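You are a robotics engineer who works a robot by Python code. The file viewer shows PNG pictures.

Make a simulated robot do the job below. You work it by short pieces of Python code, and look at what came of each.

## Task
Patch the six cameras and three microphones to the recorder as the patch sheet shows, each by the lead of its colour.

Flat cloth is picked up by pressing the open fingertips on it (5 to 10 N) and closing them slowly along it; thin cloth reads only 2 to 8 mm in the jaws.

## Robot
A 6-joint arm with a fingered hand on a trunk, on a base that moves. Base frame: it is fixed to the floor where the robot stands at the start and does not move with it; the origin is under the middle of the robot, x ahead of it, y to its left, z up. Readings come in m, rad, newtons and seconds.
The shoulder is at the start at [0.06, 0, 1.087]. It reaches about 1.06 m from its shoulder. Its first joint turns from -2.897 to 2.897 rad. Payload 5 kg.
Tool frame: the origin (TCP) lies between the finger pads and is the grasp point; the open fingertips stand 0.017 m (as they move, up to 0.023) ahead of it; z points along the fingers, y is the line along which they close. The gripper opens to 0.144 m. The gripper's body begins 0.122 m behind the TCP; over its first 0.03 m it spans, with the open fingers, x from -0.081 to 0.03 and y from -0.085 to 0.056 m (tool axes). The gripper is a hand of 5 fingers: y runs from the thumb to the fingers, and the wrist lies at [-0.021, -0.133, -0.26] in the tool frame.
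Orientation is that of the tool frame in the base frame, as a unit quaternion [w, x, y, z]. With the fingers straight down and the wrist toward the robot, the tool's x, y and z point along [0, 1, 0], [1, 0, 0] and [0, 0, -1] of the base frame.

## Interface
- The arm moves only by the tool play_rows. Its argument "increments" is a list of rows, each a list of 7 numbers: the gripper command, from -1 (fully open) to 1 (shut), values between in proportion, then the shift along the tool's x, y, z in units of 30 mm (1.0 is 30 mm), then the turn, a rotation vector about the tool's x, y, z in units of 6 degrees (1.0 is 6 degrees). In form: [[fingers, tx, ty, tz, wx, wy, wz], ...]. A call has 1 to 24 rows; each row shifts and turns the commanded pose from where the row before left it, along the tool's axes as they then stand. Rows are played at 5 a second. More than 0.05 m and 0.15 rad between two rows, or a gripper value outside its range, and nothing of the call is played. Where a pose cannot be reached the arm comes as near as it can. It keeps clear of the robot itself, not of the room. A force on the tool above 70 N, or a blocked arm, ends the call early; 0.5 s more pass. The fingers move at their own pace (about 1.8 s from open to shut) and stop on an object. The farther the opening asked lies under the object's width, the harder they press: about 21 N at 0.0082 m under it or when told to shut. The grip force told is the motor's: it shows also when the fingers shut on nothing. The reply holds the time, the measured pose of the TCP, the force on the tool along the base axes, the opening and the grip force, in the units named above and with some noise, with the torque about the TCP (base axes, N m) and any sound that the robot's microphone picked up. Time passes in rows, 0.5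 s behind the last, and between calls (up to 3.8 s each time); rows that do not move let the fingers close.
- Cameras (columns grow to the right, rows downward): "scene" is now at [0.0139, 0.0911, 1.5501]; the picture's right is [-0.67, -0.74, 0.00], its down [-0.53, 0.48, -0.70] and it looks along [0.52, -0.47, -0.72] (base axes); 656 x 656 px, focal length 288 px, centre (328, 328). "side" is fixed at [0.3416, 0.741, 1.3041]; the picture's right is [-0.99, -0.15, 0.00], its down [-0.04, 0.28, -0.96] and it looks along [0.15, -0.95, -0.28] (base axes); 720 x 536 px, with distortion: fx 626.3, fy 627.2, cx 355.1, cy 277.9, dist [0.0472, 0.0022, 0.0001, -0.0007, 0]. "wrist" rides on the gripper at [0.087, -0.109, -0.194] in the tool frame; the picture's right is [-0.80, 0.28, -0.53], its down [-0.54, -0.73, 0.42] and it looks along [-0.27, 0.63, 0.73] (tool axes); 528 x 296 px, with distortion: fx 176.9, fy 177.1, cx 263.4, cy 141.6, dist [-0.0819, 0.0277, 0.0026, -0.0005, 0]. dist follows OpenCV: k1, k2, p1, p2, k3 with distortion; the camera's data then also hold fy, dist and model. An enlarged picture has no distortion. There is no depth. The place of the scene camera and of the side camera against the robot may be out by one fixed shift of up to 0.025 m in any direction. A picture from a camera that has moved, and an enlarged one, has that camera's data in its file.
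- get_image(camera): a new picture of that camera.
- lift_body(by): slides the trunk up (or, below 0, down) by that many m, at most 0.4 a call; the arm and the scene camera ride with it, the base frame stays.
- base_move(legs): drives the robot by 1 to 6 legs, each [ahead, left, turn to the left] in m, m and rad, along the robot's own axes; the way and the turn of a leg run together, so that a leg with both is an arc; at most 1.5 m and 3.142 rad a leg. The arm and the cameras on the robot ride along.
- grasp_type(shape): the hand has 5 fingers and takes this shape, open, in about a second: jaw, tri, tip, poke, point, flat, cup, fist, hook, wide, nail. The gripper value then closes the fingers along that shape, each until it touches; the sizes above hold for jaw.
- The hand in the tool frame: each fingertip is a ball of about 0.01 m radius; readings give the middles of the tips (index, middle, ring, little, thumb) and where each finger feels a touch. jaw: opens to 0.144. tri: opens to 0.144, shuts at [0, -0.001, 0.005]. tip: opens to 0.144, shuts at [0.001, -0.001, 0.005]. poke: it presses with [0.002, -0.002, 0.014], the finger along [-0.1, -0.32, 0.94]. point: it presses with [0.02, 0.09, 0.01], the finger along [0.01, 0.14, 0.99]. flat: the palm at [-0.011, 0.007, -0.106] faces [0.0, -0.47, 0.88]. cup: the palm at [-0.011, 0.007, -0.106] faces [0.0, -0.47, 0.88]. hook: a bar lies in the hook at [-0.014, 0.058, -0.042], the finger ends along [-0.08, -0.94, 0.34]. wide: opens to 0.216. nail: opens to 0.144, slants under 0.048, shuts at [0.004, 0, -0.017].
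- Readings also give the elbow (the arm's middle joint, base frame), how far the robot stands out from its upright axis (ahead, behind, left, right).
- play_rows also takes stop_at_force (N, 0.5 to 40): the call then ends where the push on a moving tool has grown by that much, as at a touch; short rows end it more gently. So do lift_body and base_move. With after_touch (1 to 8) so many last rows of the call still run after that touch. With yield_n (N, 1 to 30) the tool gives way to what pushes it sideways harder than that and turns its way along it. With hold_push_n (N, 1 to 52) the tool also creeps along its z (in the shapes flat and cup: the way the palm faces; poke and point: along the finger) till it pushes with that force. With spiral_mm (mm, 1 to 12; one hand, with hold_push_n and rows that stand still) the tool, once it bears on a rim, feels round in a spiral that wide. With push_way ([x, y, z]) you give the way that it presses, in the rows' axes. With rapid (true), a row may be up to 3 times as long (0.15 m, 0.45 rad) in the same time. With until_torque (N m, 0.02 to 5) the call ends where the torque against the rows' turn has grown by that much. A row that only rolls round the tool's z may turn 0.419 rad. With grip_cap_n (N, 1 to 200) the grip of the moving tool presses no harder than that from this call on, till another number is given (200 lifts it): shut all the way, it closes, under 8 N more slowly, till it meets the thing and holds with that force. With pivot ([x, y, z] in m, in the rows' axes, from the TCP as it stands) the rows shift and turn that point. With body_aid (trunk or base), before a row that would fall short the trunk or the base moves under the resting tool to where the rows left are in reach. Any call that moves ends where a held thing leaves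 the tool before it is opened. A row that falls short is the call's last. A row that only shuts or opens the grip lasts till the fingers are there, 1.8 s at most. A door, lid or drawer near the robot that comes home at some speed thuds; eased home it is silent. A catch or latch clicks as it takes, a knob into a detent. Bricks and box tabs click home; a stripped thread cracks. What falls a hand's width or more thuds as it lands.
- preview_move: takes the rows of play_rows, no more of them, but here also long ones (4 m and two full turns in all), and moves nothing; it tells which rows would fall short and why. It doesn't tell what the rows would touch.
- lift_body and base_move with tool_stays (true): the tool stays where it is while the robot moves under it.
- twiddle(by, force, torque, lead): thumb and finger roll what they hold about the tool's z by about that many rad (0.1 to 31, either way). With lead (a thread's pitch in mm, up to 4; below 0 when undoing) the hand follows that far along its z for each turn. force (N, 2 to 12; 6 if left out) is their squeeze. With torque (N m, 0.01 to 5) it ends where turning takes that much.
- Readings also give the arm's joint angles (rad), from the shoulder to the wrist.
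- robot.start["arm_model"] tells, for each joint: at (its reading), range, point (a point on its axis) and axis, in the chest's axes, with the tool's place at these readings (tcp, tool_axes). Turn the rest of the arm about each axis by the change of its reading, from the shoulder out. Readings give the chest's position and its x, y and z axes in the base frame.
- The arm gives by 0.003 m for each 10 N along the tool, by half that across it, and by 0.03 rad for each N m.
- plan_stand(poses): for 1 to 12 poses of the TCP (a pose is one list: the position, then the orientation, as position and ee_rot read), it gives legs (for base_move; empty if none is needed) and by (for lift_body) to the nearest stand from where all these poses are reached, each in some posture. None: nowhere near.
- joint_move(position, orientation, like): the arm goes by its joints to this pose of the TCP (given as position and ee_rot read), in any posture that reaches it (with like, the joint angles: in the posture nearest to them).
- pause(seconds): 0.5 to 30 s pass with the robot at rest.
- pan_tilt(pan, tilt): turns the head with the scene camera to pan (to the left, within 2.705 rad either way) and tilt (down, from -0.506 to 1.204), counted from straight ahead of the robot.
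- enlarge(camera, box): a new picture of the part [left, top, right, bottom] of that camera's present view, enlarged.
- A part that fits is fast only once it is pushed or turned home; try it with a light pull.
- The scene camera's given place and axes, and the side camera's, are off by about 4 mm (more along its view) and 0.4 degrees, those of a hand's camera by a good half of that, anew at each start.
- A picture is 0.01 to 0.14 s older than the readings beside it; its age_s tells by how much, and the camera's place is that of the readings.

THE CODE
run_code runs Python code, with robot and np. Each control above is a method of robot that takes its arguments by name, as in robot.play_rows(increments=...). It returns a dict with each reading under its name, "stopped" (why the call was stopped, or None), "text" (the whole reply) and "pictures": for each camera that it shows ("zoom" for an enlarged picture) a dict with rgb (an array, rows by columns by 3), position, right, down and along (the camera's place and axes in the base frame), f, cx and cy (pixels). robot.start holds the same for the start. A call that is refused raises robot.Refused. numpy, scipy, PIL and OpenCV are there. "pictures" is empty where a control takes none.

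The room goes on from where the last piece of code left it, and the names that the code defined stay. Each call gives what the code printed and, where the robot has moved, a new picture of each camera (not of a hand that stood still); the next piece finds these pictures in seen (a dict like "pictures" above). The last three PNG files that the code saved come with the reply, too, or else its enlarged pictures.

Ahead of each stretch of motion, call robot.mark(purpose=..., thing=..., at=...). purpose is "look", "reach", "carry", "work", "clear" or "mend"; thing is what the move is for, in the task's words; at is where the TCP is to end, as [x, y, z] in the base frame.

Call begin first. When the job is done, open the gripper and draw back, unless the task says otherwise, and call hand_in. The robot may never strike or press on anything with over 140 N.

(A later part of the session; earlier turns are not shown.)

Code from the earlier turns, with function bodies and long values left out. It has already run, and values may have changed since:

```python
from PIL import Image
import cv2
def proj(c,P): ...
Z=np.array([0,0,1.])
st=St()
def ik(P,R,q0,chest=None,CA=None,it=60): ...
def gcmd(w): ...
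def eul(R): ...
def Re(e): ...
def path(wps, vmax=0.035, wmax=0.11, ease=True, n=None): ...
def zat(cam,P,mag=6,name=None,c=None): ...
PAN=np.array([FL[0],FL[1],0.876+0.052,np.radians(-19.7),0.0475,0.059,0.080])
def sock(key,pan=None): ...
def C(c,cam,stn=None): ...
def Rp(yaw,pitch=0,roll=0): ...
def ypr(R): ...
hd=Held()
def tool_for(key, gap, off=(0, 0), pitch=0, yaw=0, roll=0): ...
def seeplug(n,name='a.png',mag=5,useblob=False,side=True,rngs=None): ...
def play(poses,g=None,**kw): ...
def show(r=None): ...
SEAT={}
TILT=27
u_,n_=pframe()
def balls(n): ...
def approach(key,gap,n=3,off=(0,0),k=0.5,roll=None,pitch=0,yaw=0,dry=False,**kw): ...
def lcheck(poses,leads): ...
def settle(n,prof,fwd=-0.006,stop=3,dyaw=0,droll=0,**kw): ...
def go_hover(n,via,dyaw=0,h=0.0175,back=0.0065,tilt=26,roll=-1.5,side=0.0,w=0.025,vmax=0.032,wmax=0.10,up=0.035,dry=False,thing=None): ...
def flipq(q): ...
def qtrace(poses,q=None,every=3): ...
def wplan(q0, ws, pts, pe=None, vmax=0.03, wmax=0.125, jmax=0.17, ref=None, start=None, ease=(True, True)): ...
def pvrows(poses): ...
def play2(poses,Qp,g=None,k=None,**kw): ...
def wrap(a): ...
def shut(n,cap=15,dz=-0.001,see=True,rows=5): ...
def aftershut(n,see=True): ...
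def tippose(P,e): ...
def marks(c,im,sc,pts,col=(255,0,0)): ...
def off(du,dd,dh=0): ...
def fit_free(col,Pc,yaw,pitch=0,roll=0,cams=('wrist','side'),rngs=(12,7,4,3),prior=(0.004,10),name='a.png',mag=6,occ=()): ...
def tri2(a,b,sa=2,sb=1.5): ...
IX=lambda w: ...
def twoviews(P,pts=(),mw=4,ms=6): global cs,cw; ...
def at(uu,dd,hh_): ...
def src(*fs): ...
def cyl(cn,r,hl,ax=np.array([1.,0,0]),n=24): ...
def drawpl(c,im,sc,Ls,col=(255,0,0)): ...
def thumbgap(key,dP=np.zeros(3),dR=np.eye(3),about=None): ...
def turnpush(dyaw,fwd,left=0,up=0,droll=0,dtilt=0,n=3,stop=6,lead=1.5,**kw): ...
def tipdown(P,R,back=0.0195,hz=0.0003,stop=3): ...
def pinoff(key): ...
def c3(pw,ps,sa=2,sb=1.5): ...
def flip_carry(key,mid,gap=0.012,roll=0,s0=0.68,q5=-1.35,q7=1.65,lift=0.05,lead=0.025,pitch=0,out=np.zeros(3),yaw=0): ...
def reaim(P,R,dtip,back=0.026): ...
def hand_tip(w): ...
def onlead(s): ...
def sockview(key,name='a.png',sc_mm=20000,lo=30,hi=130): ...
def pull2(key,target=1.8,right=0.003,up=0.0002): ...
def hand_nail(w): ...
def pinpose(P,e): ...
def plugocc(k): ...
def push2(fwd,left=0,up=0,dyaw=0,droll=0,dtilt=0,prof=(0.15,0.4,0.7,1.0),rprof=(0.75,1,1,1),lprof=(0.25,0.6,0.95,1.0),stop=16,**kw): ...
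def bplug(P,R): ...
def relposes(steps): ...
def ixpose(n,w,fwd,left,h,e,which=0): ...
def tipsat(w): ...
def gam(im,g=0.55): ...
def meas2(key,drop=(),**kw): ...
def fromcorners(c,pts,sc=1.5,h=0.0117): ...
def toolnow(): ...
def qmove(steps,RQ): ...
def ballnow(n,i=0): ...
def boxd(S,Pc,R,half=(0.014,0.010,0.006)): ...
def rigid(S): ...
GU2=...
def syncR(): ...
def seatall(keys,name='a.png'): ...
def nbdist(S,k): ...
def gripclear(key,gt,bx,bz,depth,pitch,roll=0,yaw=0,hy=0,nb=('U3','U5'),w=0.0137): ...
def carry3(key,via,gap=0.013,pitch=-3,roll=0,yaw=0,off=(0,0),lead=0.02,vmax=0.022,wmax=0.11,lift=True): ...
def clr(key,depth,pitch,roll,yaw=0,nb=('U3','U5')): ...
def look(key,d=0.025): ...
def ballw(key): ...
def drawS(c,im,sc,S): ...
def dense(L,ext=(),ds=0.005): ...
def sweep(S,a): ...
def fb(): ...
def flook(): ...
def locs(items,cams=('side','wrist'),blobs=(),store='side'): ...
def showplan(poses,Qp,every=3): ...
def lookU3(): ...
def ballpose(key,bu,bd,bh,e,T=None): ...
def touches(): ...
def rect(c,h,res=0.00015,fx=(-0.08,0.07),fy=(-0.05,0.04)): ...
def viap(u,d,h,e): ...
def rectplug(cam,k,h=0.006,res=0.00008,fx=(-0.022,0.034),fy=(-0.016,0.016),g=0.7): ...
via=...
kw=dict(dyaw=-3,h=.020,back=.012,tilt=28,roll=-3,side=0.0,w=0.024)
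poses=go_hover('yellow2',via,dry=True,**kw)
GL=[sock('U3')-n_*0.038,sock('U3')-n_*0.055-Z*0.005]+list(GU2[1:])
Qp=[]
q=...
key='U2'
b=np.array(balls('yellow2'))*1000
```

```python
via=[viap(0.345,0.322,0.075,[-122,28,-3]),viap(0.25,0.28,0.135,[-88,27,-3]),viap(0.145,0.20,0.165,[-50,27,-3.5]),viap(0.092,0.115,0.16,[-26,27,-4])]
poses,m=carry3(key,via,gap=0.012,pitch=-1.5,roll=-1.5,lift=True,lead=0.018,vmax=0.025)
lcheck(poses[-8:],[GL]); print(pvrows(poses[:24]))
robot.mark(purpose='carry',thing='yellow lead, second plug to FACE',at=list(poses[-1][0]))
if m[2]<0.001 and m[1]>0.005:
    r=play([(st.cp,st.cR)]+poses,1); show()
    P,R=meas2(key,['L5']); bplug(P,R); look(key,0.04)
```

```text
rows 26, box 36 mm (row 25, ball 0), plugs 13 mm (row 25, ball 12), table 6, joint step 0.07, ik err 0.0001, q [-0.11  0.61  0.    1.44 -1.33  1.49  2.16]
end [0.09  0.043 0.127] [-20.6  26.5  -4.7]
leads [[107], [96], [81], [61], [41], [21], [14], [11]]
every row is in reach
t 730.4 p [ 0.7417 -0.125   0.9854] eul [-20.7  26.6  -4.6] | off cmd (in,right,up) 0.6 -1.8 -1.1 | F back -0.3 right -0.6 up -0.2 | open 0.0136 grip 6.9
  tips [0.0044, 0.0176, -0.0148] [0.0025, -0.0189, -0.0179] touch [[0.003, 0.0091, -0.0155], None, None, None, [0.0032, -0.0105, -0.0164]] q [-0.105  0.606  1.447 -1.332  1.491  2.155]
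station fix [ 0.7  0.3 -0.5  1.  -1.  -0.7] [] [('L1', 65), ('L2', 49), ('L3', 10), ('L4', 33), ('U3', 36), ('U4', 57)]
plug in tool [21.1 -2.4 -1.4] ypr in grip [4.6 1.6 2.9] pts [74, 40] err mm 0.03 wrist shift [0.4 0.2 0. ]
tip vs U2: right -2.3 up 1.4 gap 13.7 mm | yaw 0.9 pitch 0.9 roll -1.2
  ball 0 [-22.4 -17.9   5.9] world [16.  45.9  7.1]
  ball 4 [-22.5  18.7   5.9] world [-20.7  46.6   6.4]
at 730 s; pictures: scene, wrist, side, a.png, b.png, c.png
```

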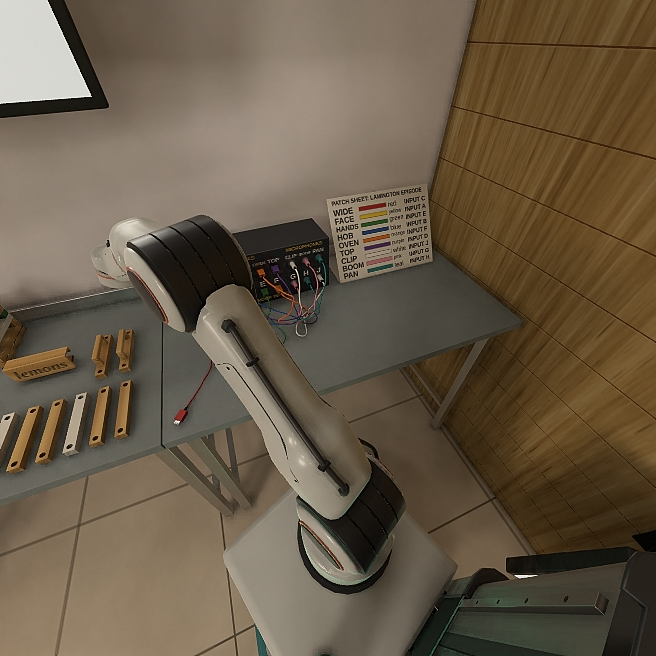

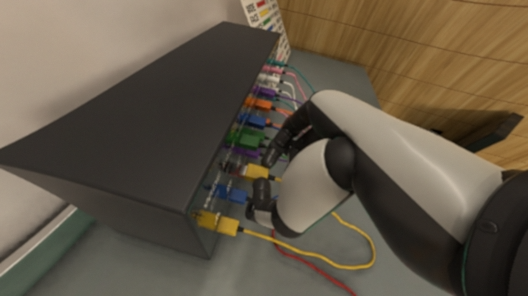

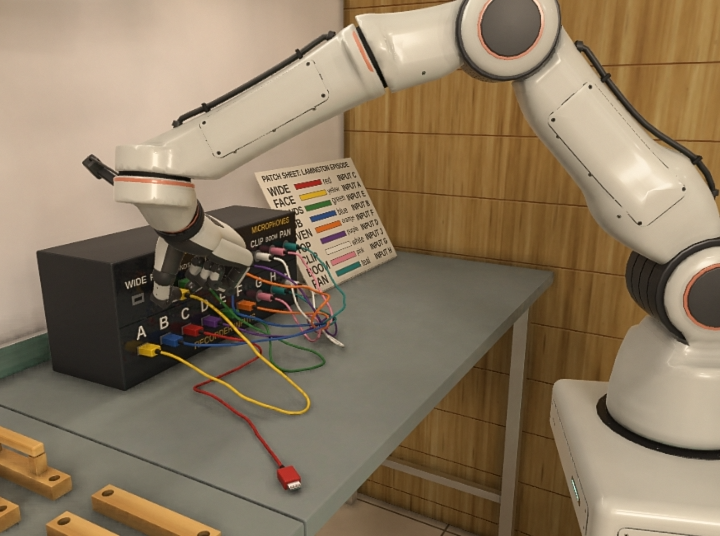

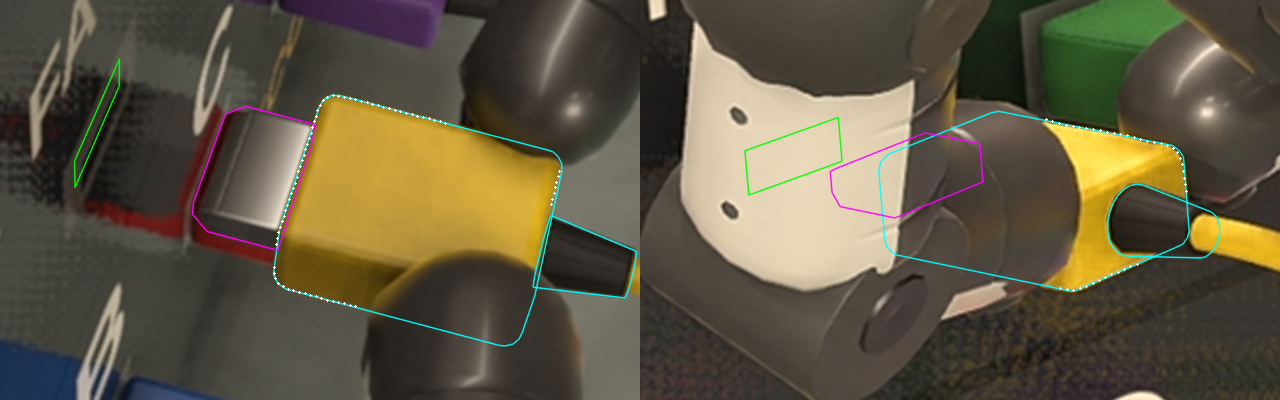

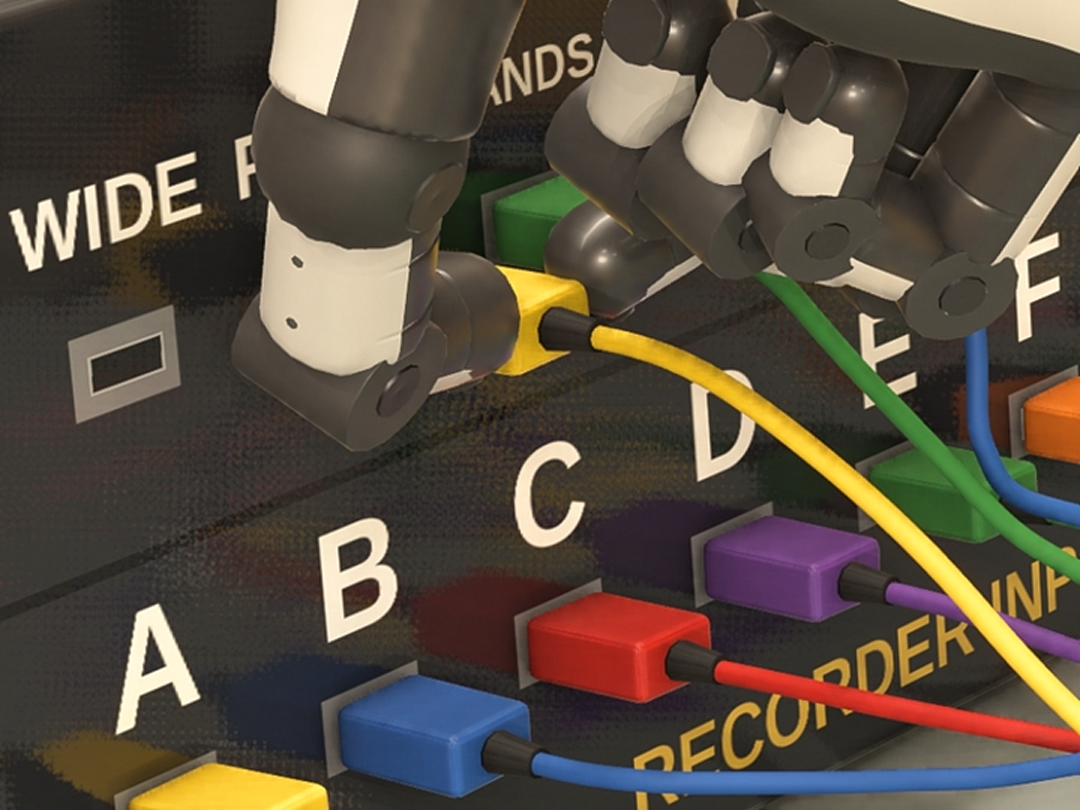

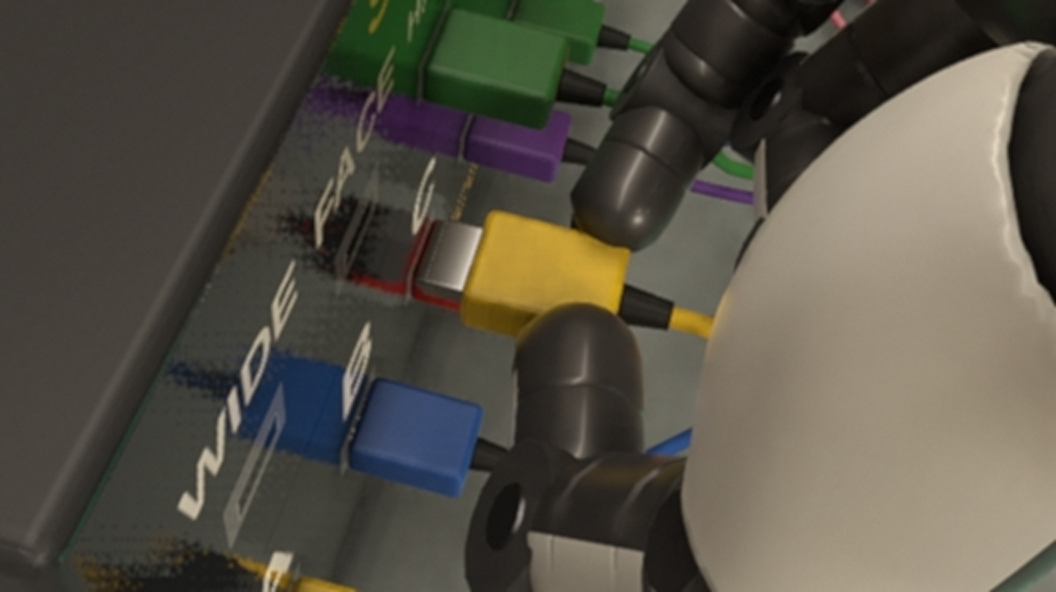

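```python
for pitch,roll in ((0,0),(-1,-1.5),(-1.5,-2.5)): print(pitch,roll,[clr('U2',dp,pitch,roll,nb=('U3',)) for dp in (0.005,0.010)])
robot.mark(purpose='work',thing='yellow lead, plug into FACE',at=list(tool_for(key,-0.010,pitch=-1,roll=-2)[0]))
approach(key,.0035,n=5,k=.8,roll=-1.8,pitch=-1.2,off=(-0.0002,0.0005),grip_cap_n=200)
P,R=meas2(key,['L5']); bplug(P,R); look(key,0.02)
```

```text
0 0 [([3.2], [-22.1, 25.6, -3.4]), ([0.7], [-22.1, 25.6, -3.4])]
-1 -1.5 [([4.4], [-21.4, 24.7, -5.1]), ([2.3], [-21.4, 24.7, -5.1])]
-1.5 -2.5 [([5.2], [-20.9, 24.2, -6.2]), ([3.2], [-20.9, 24.2, -6.2])]
seated: [-21.2  24.5  -5.4] rows 1, box 9 mm (row 0, ball 0), plugs 2 mm (row 0, ball 11), table 131, joint step 0.17, ik err 0.0000, q [-0.09  0.71  0.    1.28 -1.34  1.57  2.03]
t 731.7 p [ 0.7482 -0.1306  0.9858] eul [-21.2  24.3  -5.4] | off cmd (in,right,up) -1.3 -0.1 -0.6 | F back -0.2 right 0.5 up 0.5 | open 0.0136 grip 8.8
  tips [0.0044, 0.0176, -0.0148] [0.0025, -0.0189, -0.0179] touch [[0.0024, 0.0095, -0.0149], None, None, None, [0.0037, -0.0109, -0.0154]] q [-0.093  0.658  1.354 -1.328  1.555  2.063]
station fix [ 0.1  0.1 -0.2  0.5 -1.  -1. ] [] [('L1', 69), ('L2', 39), ('L3', 19), ('L4', 20), ('U3', 39), ('U4', 58)]
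plug in tool [23.  -2.8 -0.1] ypr in grip [4.1 2.1 3.1] pts [78, 35] err mm 0.04 wrist shift [ 0.2  0.1 -0.1]
tip vs U2: right 1.0 up 0.2 gap 3.0 mm | yaw -0.3 pitch -0.9 roll -1.6
  ball 0 [-24.5 -18.4   6.6] world [18.9 37.5  7.8]
  ball 4 [-24.9  18.3   6.5] world [-17.7  37.7   6.7]
at 732 s; pictures: scene, wrist, side, a.png, b.png, c.png
```

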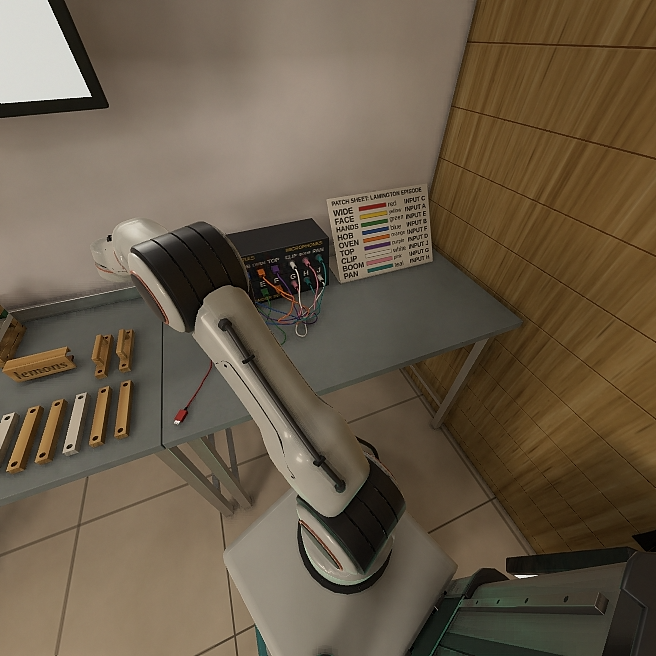

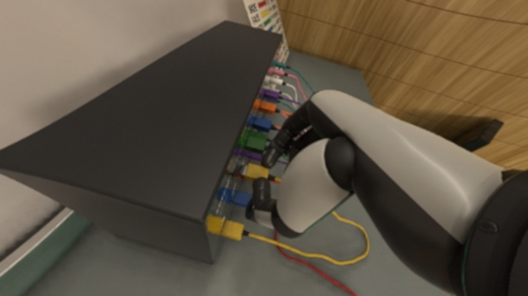

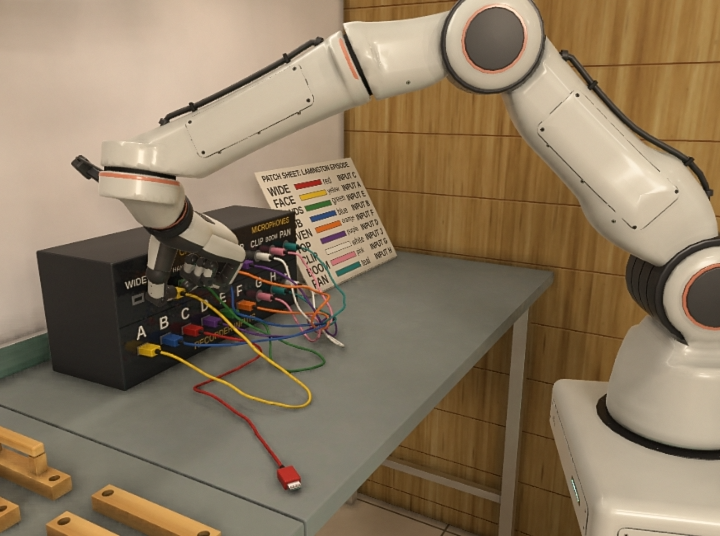

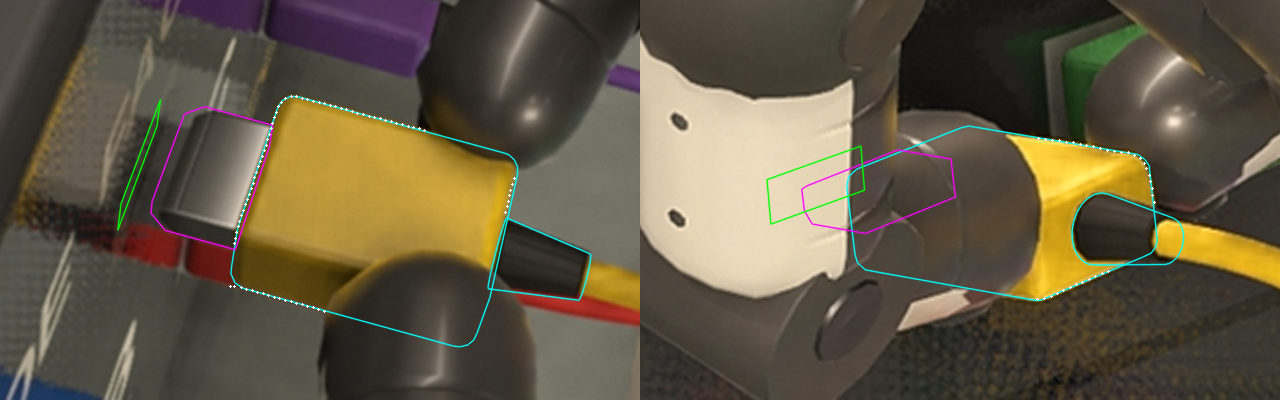

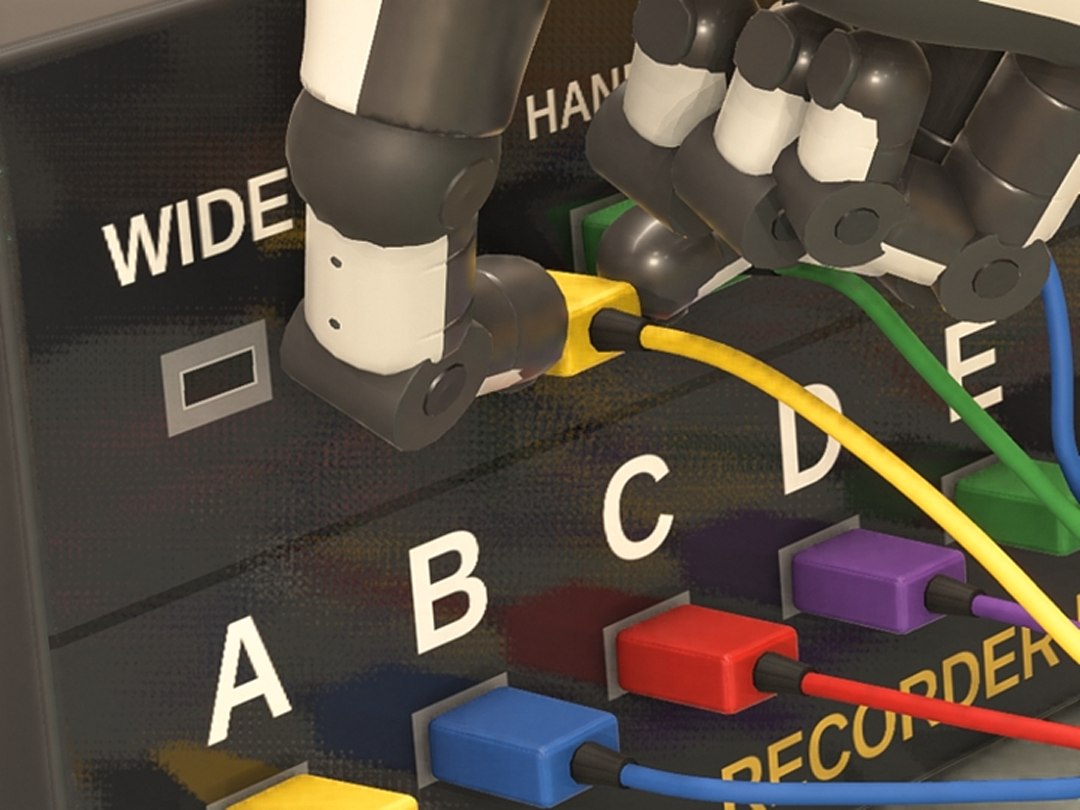

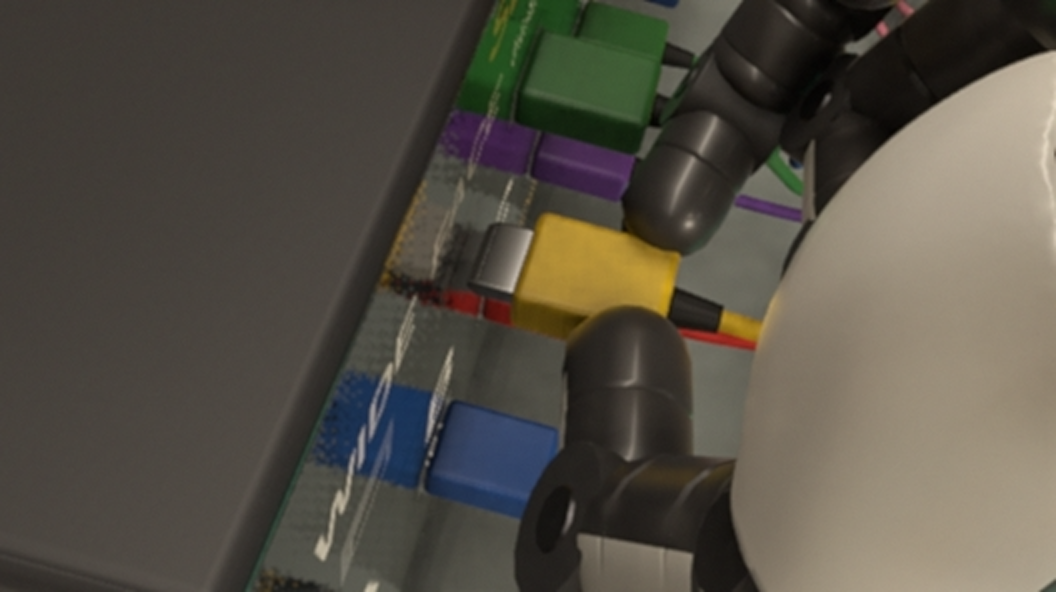

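```python
poses=relposes([(0.0,-0.9,0.1),(0.8,-1.3,0.1),(2.2,-1.3,0.0),(3.7,-1.3,-0.1),(5.2,-1.3,-0.2),(6.7,-1.3,-0.2),(8,-1.3,-0.2)])
r=play(poses,1,stop_at_force=8); show()
P,R=meas2(key,['L5']); bplug(P,R)
```

```text
t 733.6 p [ 0.7567 -0.1312  0.9851] eul [-21.2  24.5  -5.3] | off cmd (in,right,up) -1.1 -1.0 -1.1 | F back 6.3 right 0.3 up 1.3 | open 0.0142 grip 21.4
  tips [0.0038, 0.0171, -0.0162] [0.0025, -0.0189, -0.0179] touch [[0.0012, 0.0098, -0.0127], None, None, None, [0.0008, -0.0102, -0.0145]] q [-0.093  0.679  1.319 -1.332  1.564  2.053]
station fix [ 0.4  1.1 -0.5  0.8 -1.2 -1.1] [] [('L1', 56), ('L2', 21), ('L3', 12), ('L4', 14), ('U3', 21), ('U4', 57)]
plug in tool [21.4 -2.  -2.5] ypr in grip [3.8 1.2 1.8] pts [74, 41] err mm 0.04 wrist shift [0.3 0.1 0. ]
tip vs U2: right -0.7 up 1.1 gap -2.7 mm | yaw -0.7 pitch -1.5 roll -2.8
  ball 0 [-23.  -17.5   5.2] world [16.1 30.4  8.1]
  ball 4 [-22.6  18.6   5. ] world [-19.9  29.5   6.1]
at 734 s; pictures: scene, wrist, side, a.png
```

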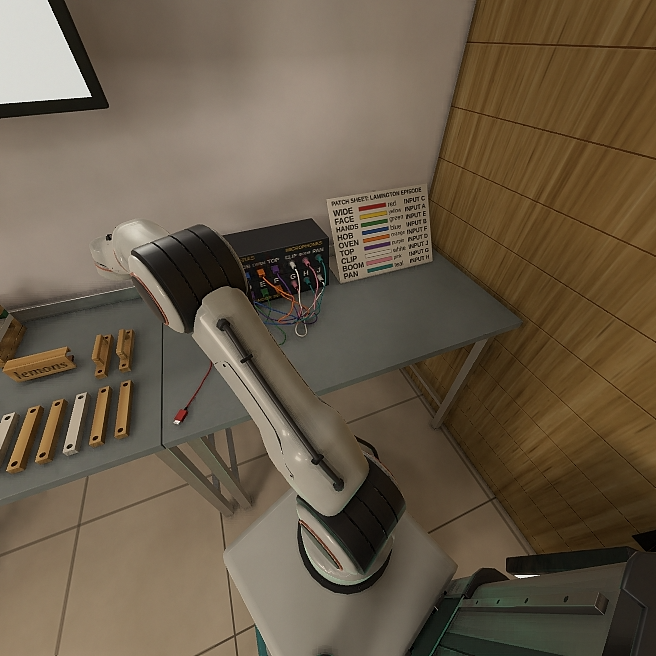

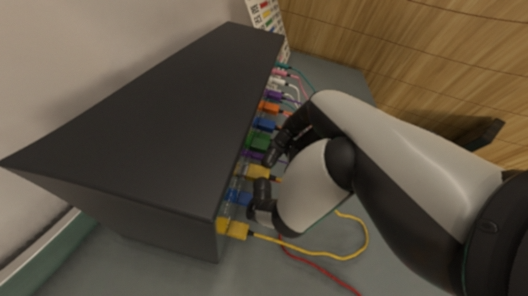

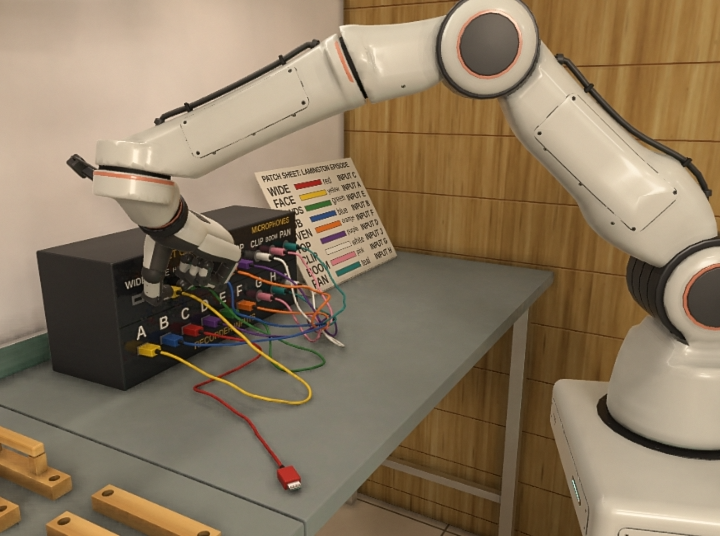

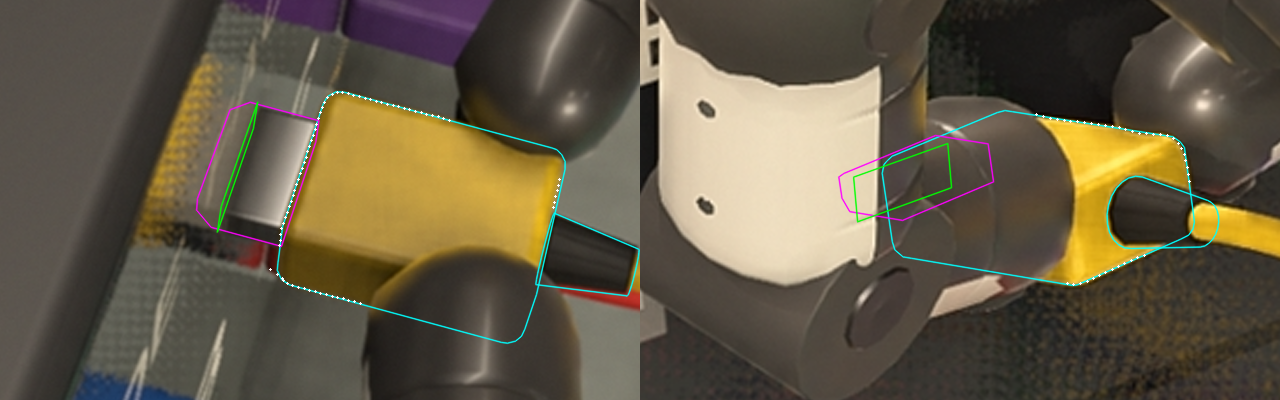

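```python
poses=relposes([(1.4,0.2,-0.2,0,0,0.2),(2.8,0.3,-0.3,0,0,0.4),(4.2,0.3,-0.3,0,0,0.4),(5.4,0.3,-0.2,0,0,0.4)])
r=play(poses,1,stop_at_force=8); show()
P,R=meas2(key,['L5']); bplug(P,R); lookU3()
```

```text
STOPPED: stopped in row 4: the force on the tool changed by as much as was asked; the commanded pose now lies on the ro
t 735.0 p [ 0.7574 -0.1309  0.9872] eul [-21.2  24.5  -5.3] | off cmd (in,right,up) -1.2 -1.4 2.0 | F back 6.6 right -0.3 up 1.6 | open 0.0143 grip 21.2
  tips [0.0038, 0.0171, -0.0162] [0.0025, -0.0189, -0.0179] touch [[0.0024, 0.0108, -0.0134], None, None, None, [0.0002, -0.0095, -0.0127]] q [-0.091  0.677  1.321 -1.33   1.562  2.056]
station fix [ 0.5  1.2 -0.5  0.8 -1.4 -1.2] [] [('L1', 57), ('L2', 19), ('L3', 11), ('L4', 14), ('U3', 20), ('U4', 58)]
plug in tool [20.3 -1.7 -0.6] ypr in grip [3.8 1.8 2.8] pts [74, 42] err mm 0.04 wrist shift [0.3 0.1 0. ]
tip vs U2: right -0.7 up 1.1 gap -3.0 mm | yaw -0.7 pitch -0.9 roll -1.9
  ball 0 [-22.8 -16.9   8. ] world [15.6 29.8 10.2]
  ball 4 [-22.3  19.1   7.2] world [-20.4  29.    8.2]
at 735 s; pictures: scene, wrist, side, a.png, c.png
```

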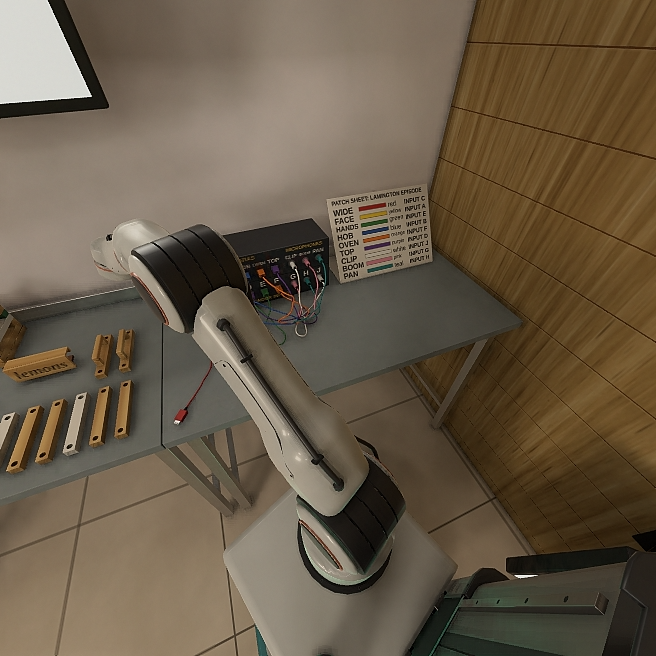

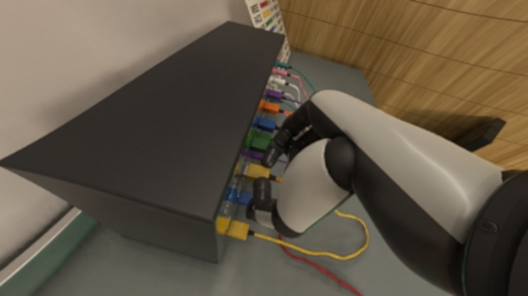

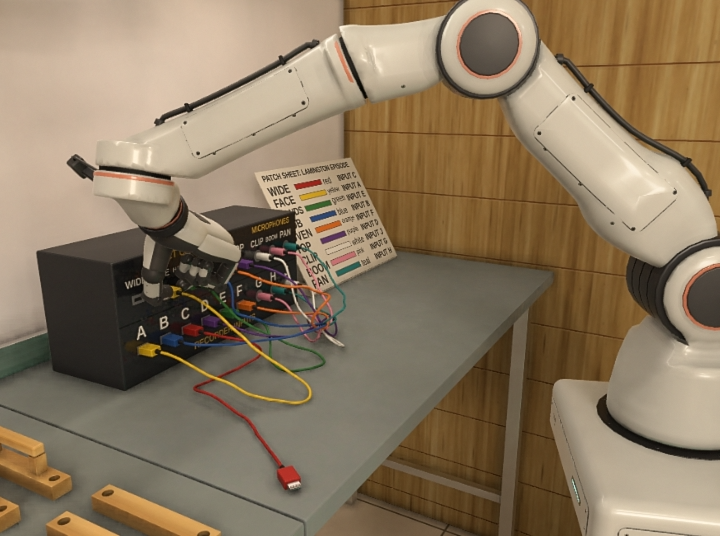

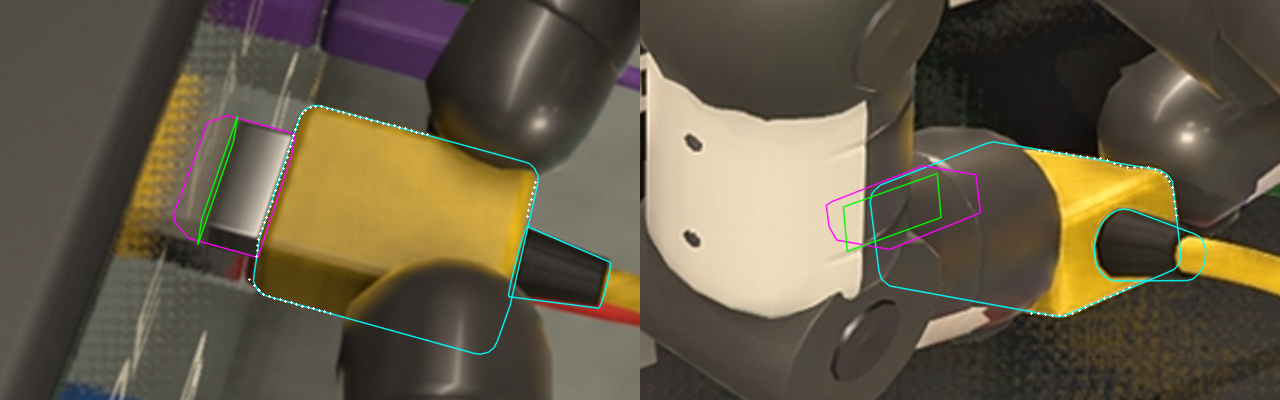

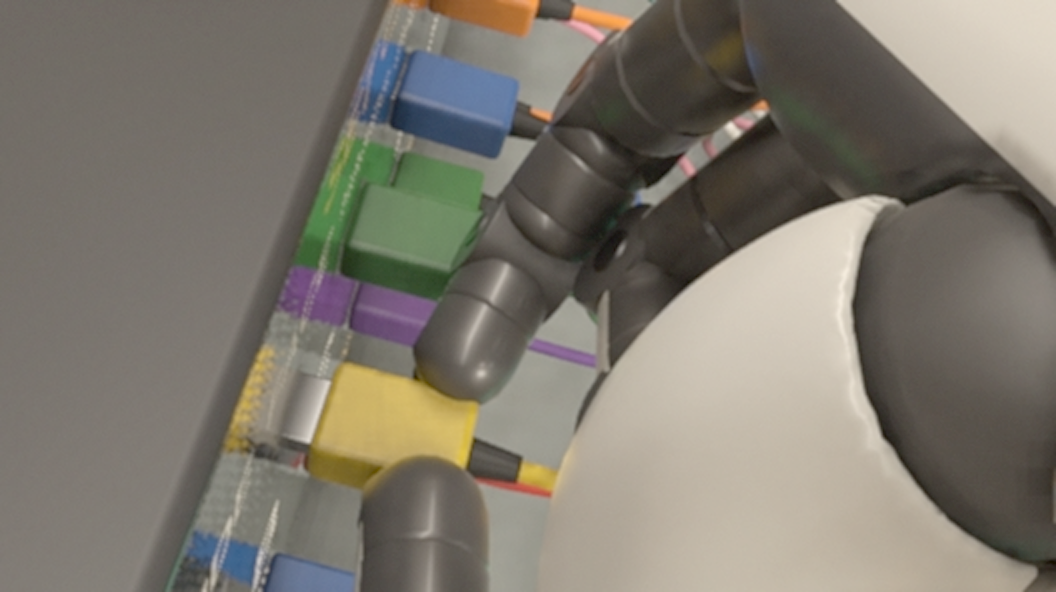

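```python
poses=relposes([(-1.2,0,0.5,0,0,1.0),(-1.2,0,1.0,0.3,0,1.9),(0.3,0,1.0,0.3,0.2,1.9),(1.8,0,1.0,0.3,0.3,1.9),(3.3,0,1.0,0.3,0.3,1.9),(4.5,0,1.0,0.3,0.3,1.9)])
r=play(poses,1,stop_at_force=12); show()
P,R=meas2(key,['L5']); bplug(P,R); lookU3()
```

```text
t 736.4 p [ 0.7585 -0.1307  0.9865] eul [-21.3  24.7  -3.1] | off cmd (in,right,up) -4.9 -1.4 0.4 | F back 13.0 right 0.0 up 1.6 | open 0.0141 grip 21.4
  tips [0.0038, 0.0171, -0.0162] [0.0011, -0.019, -0.0184] touch [[0.0013, 0.0098, -0.0121], None, None, None, [-0.0004, -0.0107, -0.0125]] q [-0.077  0.658  1.339 -1.29   1.51   2.056]
station fix [-1.1  0.4  0.8 -0.5  1.2 -1.5] [] [('L1', 51), ('L2', 22), ('L3', 0), ('L4', 12), ('U3', 19), ('U4', 58)]
plug in tool [20.5 -0.6 -0.9] ypr in grip [ 4.4 -0.6  1.8] pts [74, 40] err mm 0.03 wrist shift [ 0.3  0.1 -0. ]
tip vs U2: right -0.4 up 0.6 gap -3.9 mm | yaw 0.7 pitch -3.1 roll -0.7
  ball 0 [-23.2 -15.8   6.3] world [15.7 28.7  8.9]
  ball 4 [-23.9  20.4   5.9] world [-20.5  29.8   8. ]
at 736 s; pictures: scene, wrist, side, a.png, c.png
```

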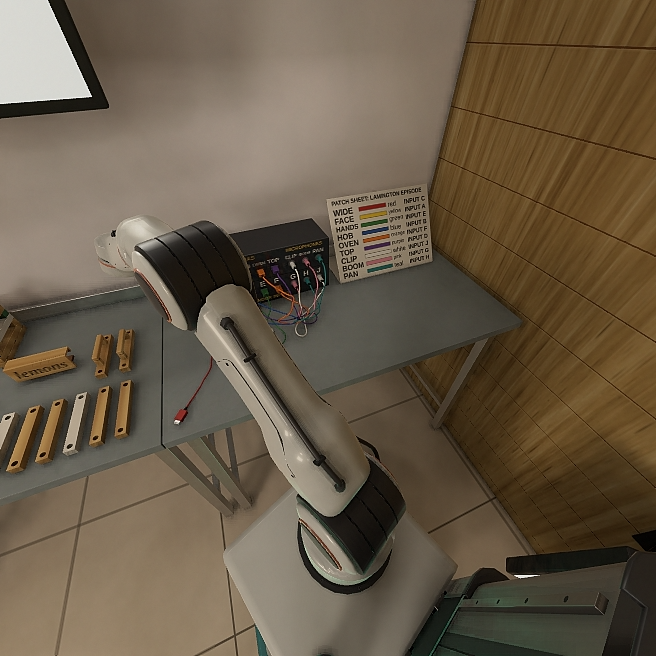

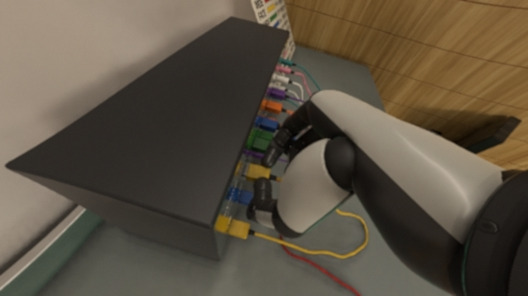

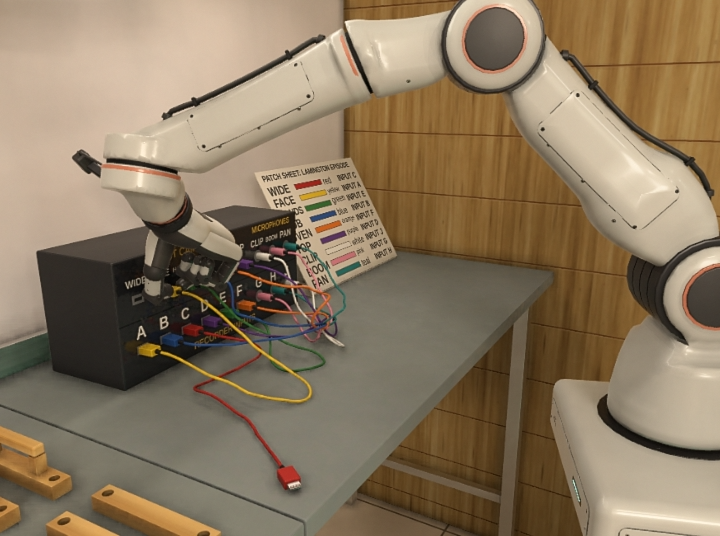

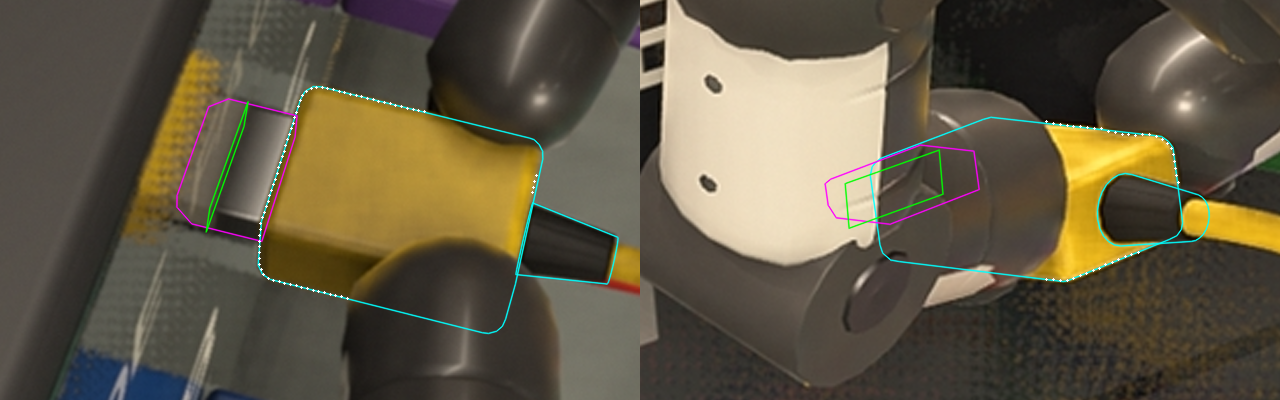

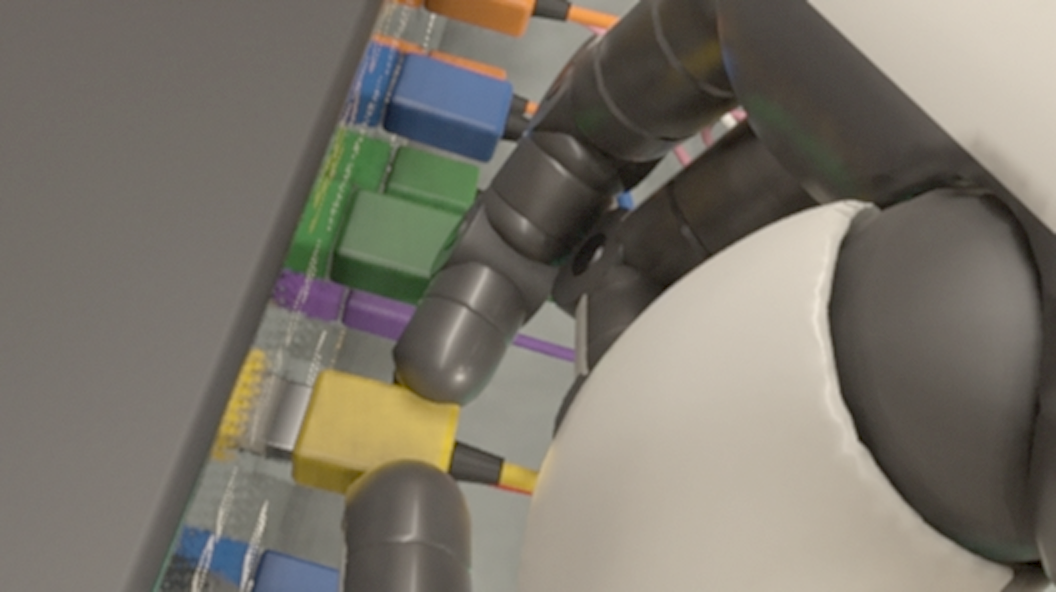

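```python
poses=relposes([(1.0,-0.1,-0.4,0,0,0),(2.2,-0.2,-0.6,0,0,-0.2),(3.5,-0.2,-0.5,0,0,-0.6),(4.8,-0.2,-0.2,0,0,-1.0),(6.1,-0.2,0,0,0,-1.3),(7.2,-0.2,0.2,0,0,-1.4)])
r=play(poses,1,stop_at_force=7.5); show()
P,R=meas2(key,['L5']); bplug(P,R); lookU3()
```

```text
STOPPED: stopped in row 6: the force on the tool changed by as much as was asked; the commanded pose now lies on the ro
t 738.2 p [ 0.7625 -0.1316  0.9878] eul [-21.3  25.2  -4. ] | off cmd (in,right,up) -0.8 -1.3 2.9 | F back 7.1 right -0.7 up 1.7 | open 0.0139 grip 20.6
  tips [0.0047, 0.0166, -0.0163] [0.0018, -0.0174, -0.0181] touch [[0.0022, 0.01, -0.0129], None, None, None, [-0.0011, -0.0105, -0.0126]] q [-0.084  0.674  1.321 -1.312  1.529  2.065]
station fix [-0.1  0.4  0.3  0.  -0.2 -0.9] [] [('L1', 50), ('L2', 10), ('L3', 0), ('L4', 7), ('U3', 14), ('U4', 59)]
plug in tool [18.  -0.1  0.2] ypr in grip [ 3.6 -1.4  2.8] pts [51, 43] err mm 0.04 wrist shift [0.4 0.1 0.1]
tip vs U2: right -0.0 up 0.0 gap -6.0 mm | yaw -0.7 pitch -3.3 roll -0.7
  ball 0 [-20.5 -15.    8.9] world [14.5 24.1 10.8]
  ball 4 [-21.8  19.1   7.5] world [-19.6  25.1   9.1]
at 738 s; pictures: scene, wrist, side, a.png, c.png
```

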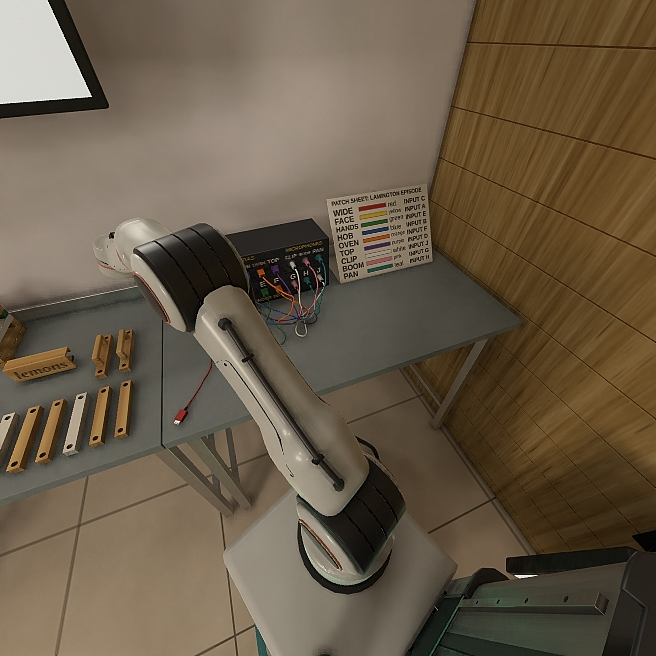

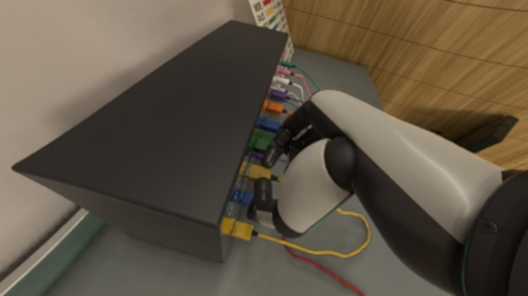

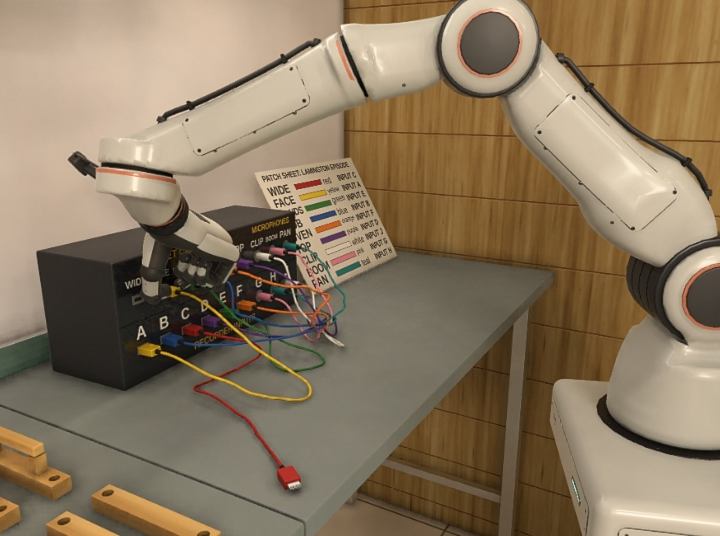

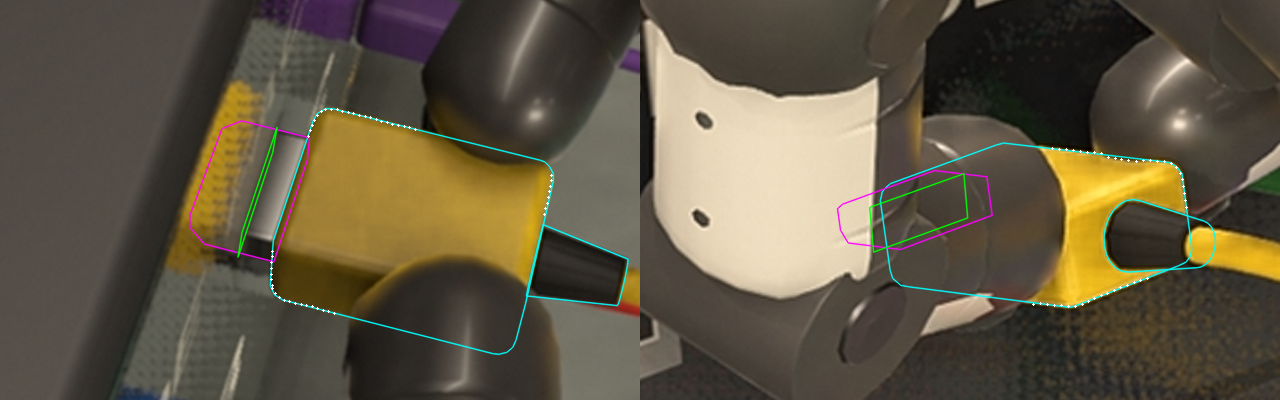

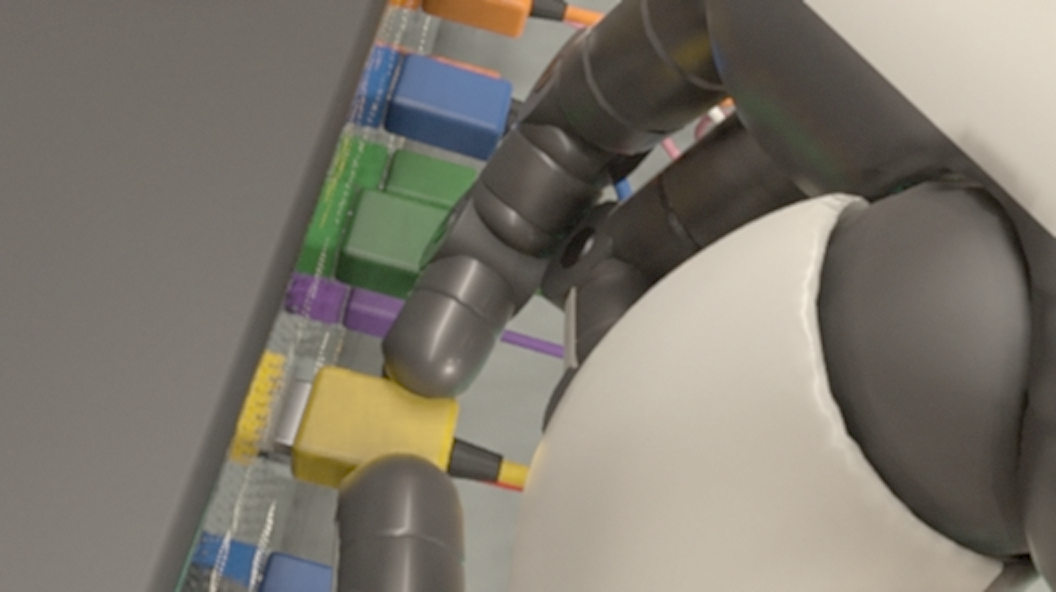

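```python
print(ballw(key).round(1),(st.cp-st.p)*1000)
e0=eul(st.cR); e=[-21.5,27,-3.5]; b=ballw(key).mean(0)
poses=relposes([(-1.8,-0.3,1.5),(-2.0,0.0,2.2),(-2.2,0.5,2.5)])
sv=(st.cp.copy(),st.cR.copy()); st.cp,st.cR=poses[-1]
try: p2=path([ballpose(key,-1,33,10,e0),ballpose(key,0,43,8.8,e),ballpose(key,0,47,8,e)],vmax=0.006)
finally: st.cp,st.cR=sv
poses=poses+p2+[p2[-1]]; g=[1]+[gcmd(0.022)]*(len(poses)-3)+[gcmd(0.0065)]*2
for (T,Rt),gg in zip(poses,g):
    H=hand_nail(0.022); S=np.c_[T+H[:,:3]@Rt.T,H[:,3]]; print(round(float(nbdist(S,'U3').min()*1000),1),end=' ')
robot.mark(purpose='reach',thing='yellow lead, rear of the plug in FACE',at=list(poses[-1][0]))
r=play(poses,g); show(); print(ballw(key).round(1)); touches()
P,R=meas2(key,['L5'],store=False,init=hd.last[:2]); bplug(P,R); look(key,0.03)
```

```text
[[ 14.5  24.1  10.8]
 [-19.6  25.1   9.1]] [ 0.385  -1.4654 -2.8703]
2.4 2.7 2.7 3.5 5.5 7.6 9.1 10.7 11.4 11.4 t 741.2 p [ 0.7388 -0.1259  0.9846] eul [-21.5  26.6  -4. ] | off cmd (in,right,up) -1.5 0.1 -0.5 | F back -0.2 right 0.3 up -0.5 | open 0.0101 grip 4.4
  tips [0.0049, 0.0134, -0.0158] [0.0037, -0.0173, -0.0192] touch None q [-0.101  0.602  1.452 -1.321  1.485  2.164]
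[[ 13.7  48.2   7. ]
 [-17.2  48.5   7.6]]
station fix [ 0.1  0.2  0.2  0.2 -0.  -0.4] [] [('L1', 66), ('L2', 51), ('L3', 28), ('L4', 35), ('U3', 38), ('U4', 57)]
plug in tool [41.5 -5.9  4.3] ypr in grip [11.8 10.3  6.9] pts [107, 0] err mm 0.08 wrist shift [ 0.  0. -0.]
tip vs U2: right -3.8 up 5.9 gap -4.6 mm | yaw 8.1 pitch 9.2 roll 3.5
  ball 0 [-43.9  -9.2  10.4] world [13.7 48.2  7. ]
  ball 4 [-39.8  21.4   8.5] world [-17.2  48.5   7.6]
at 741 s; pictures: scene, wrist, side, a.png, b.png, c.png
```

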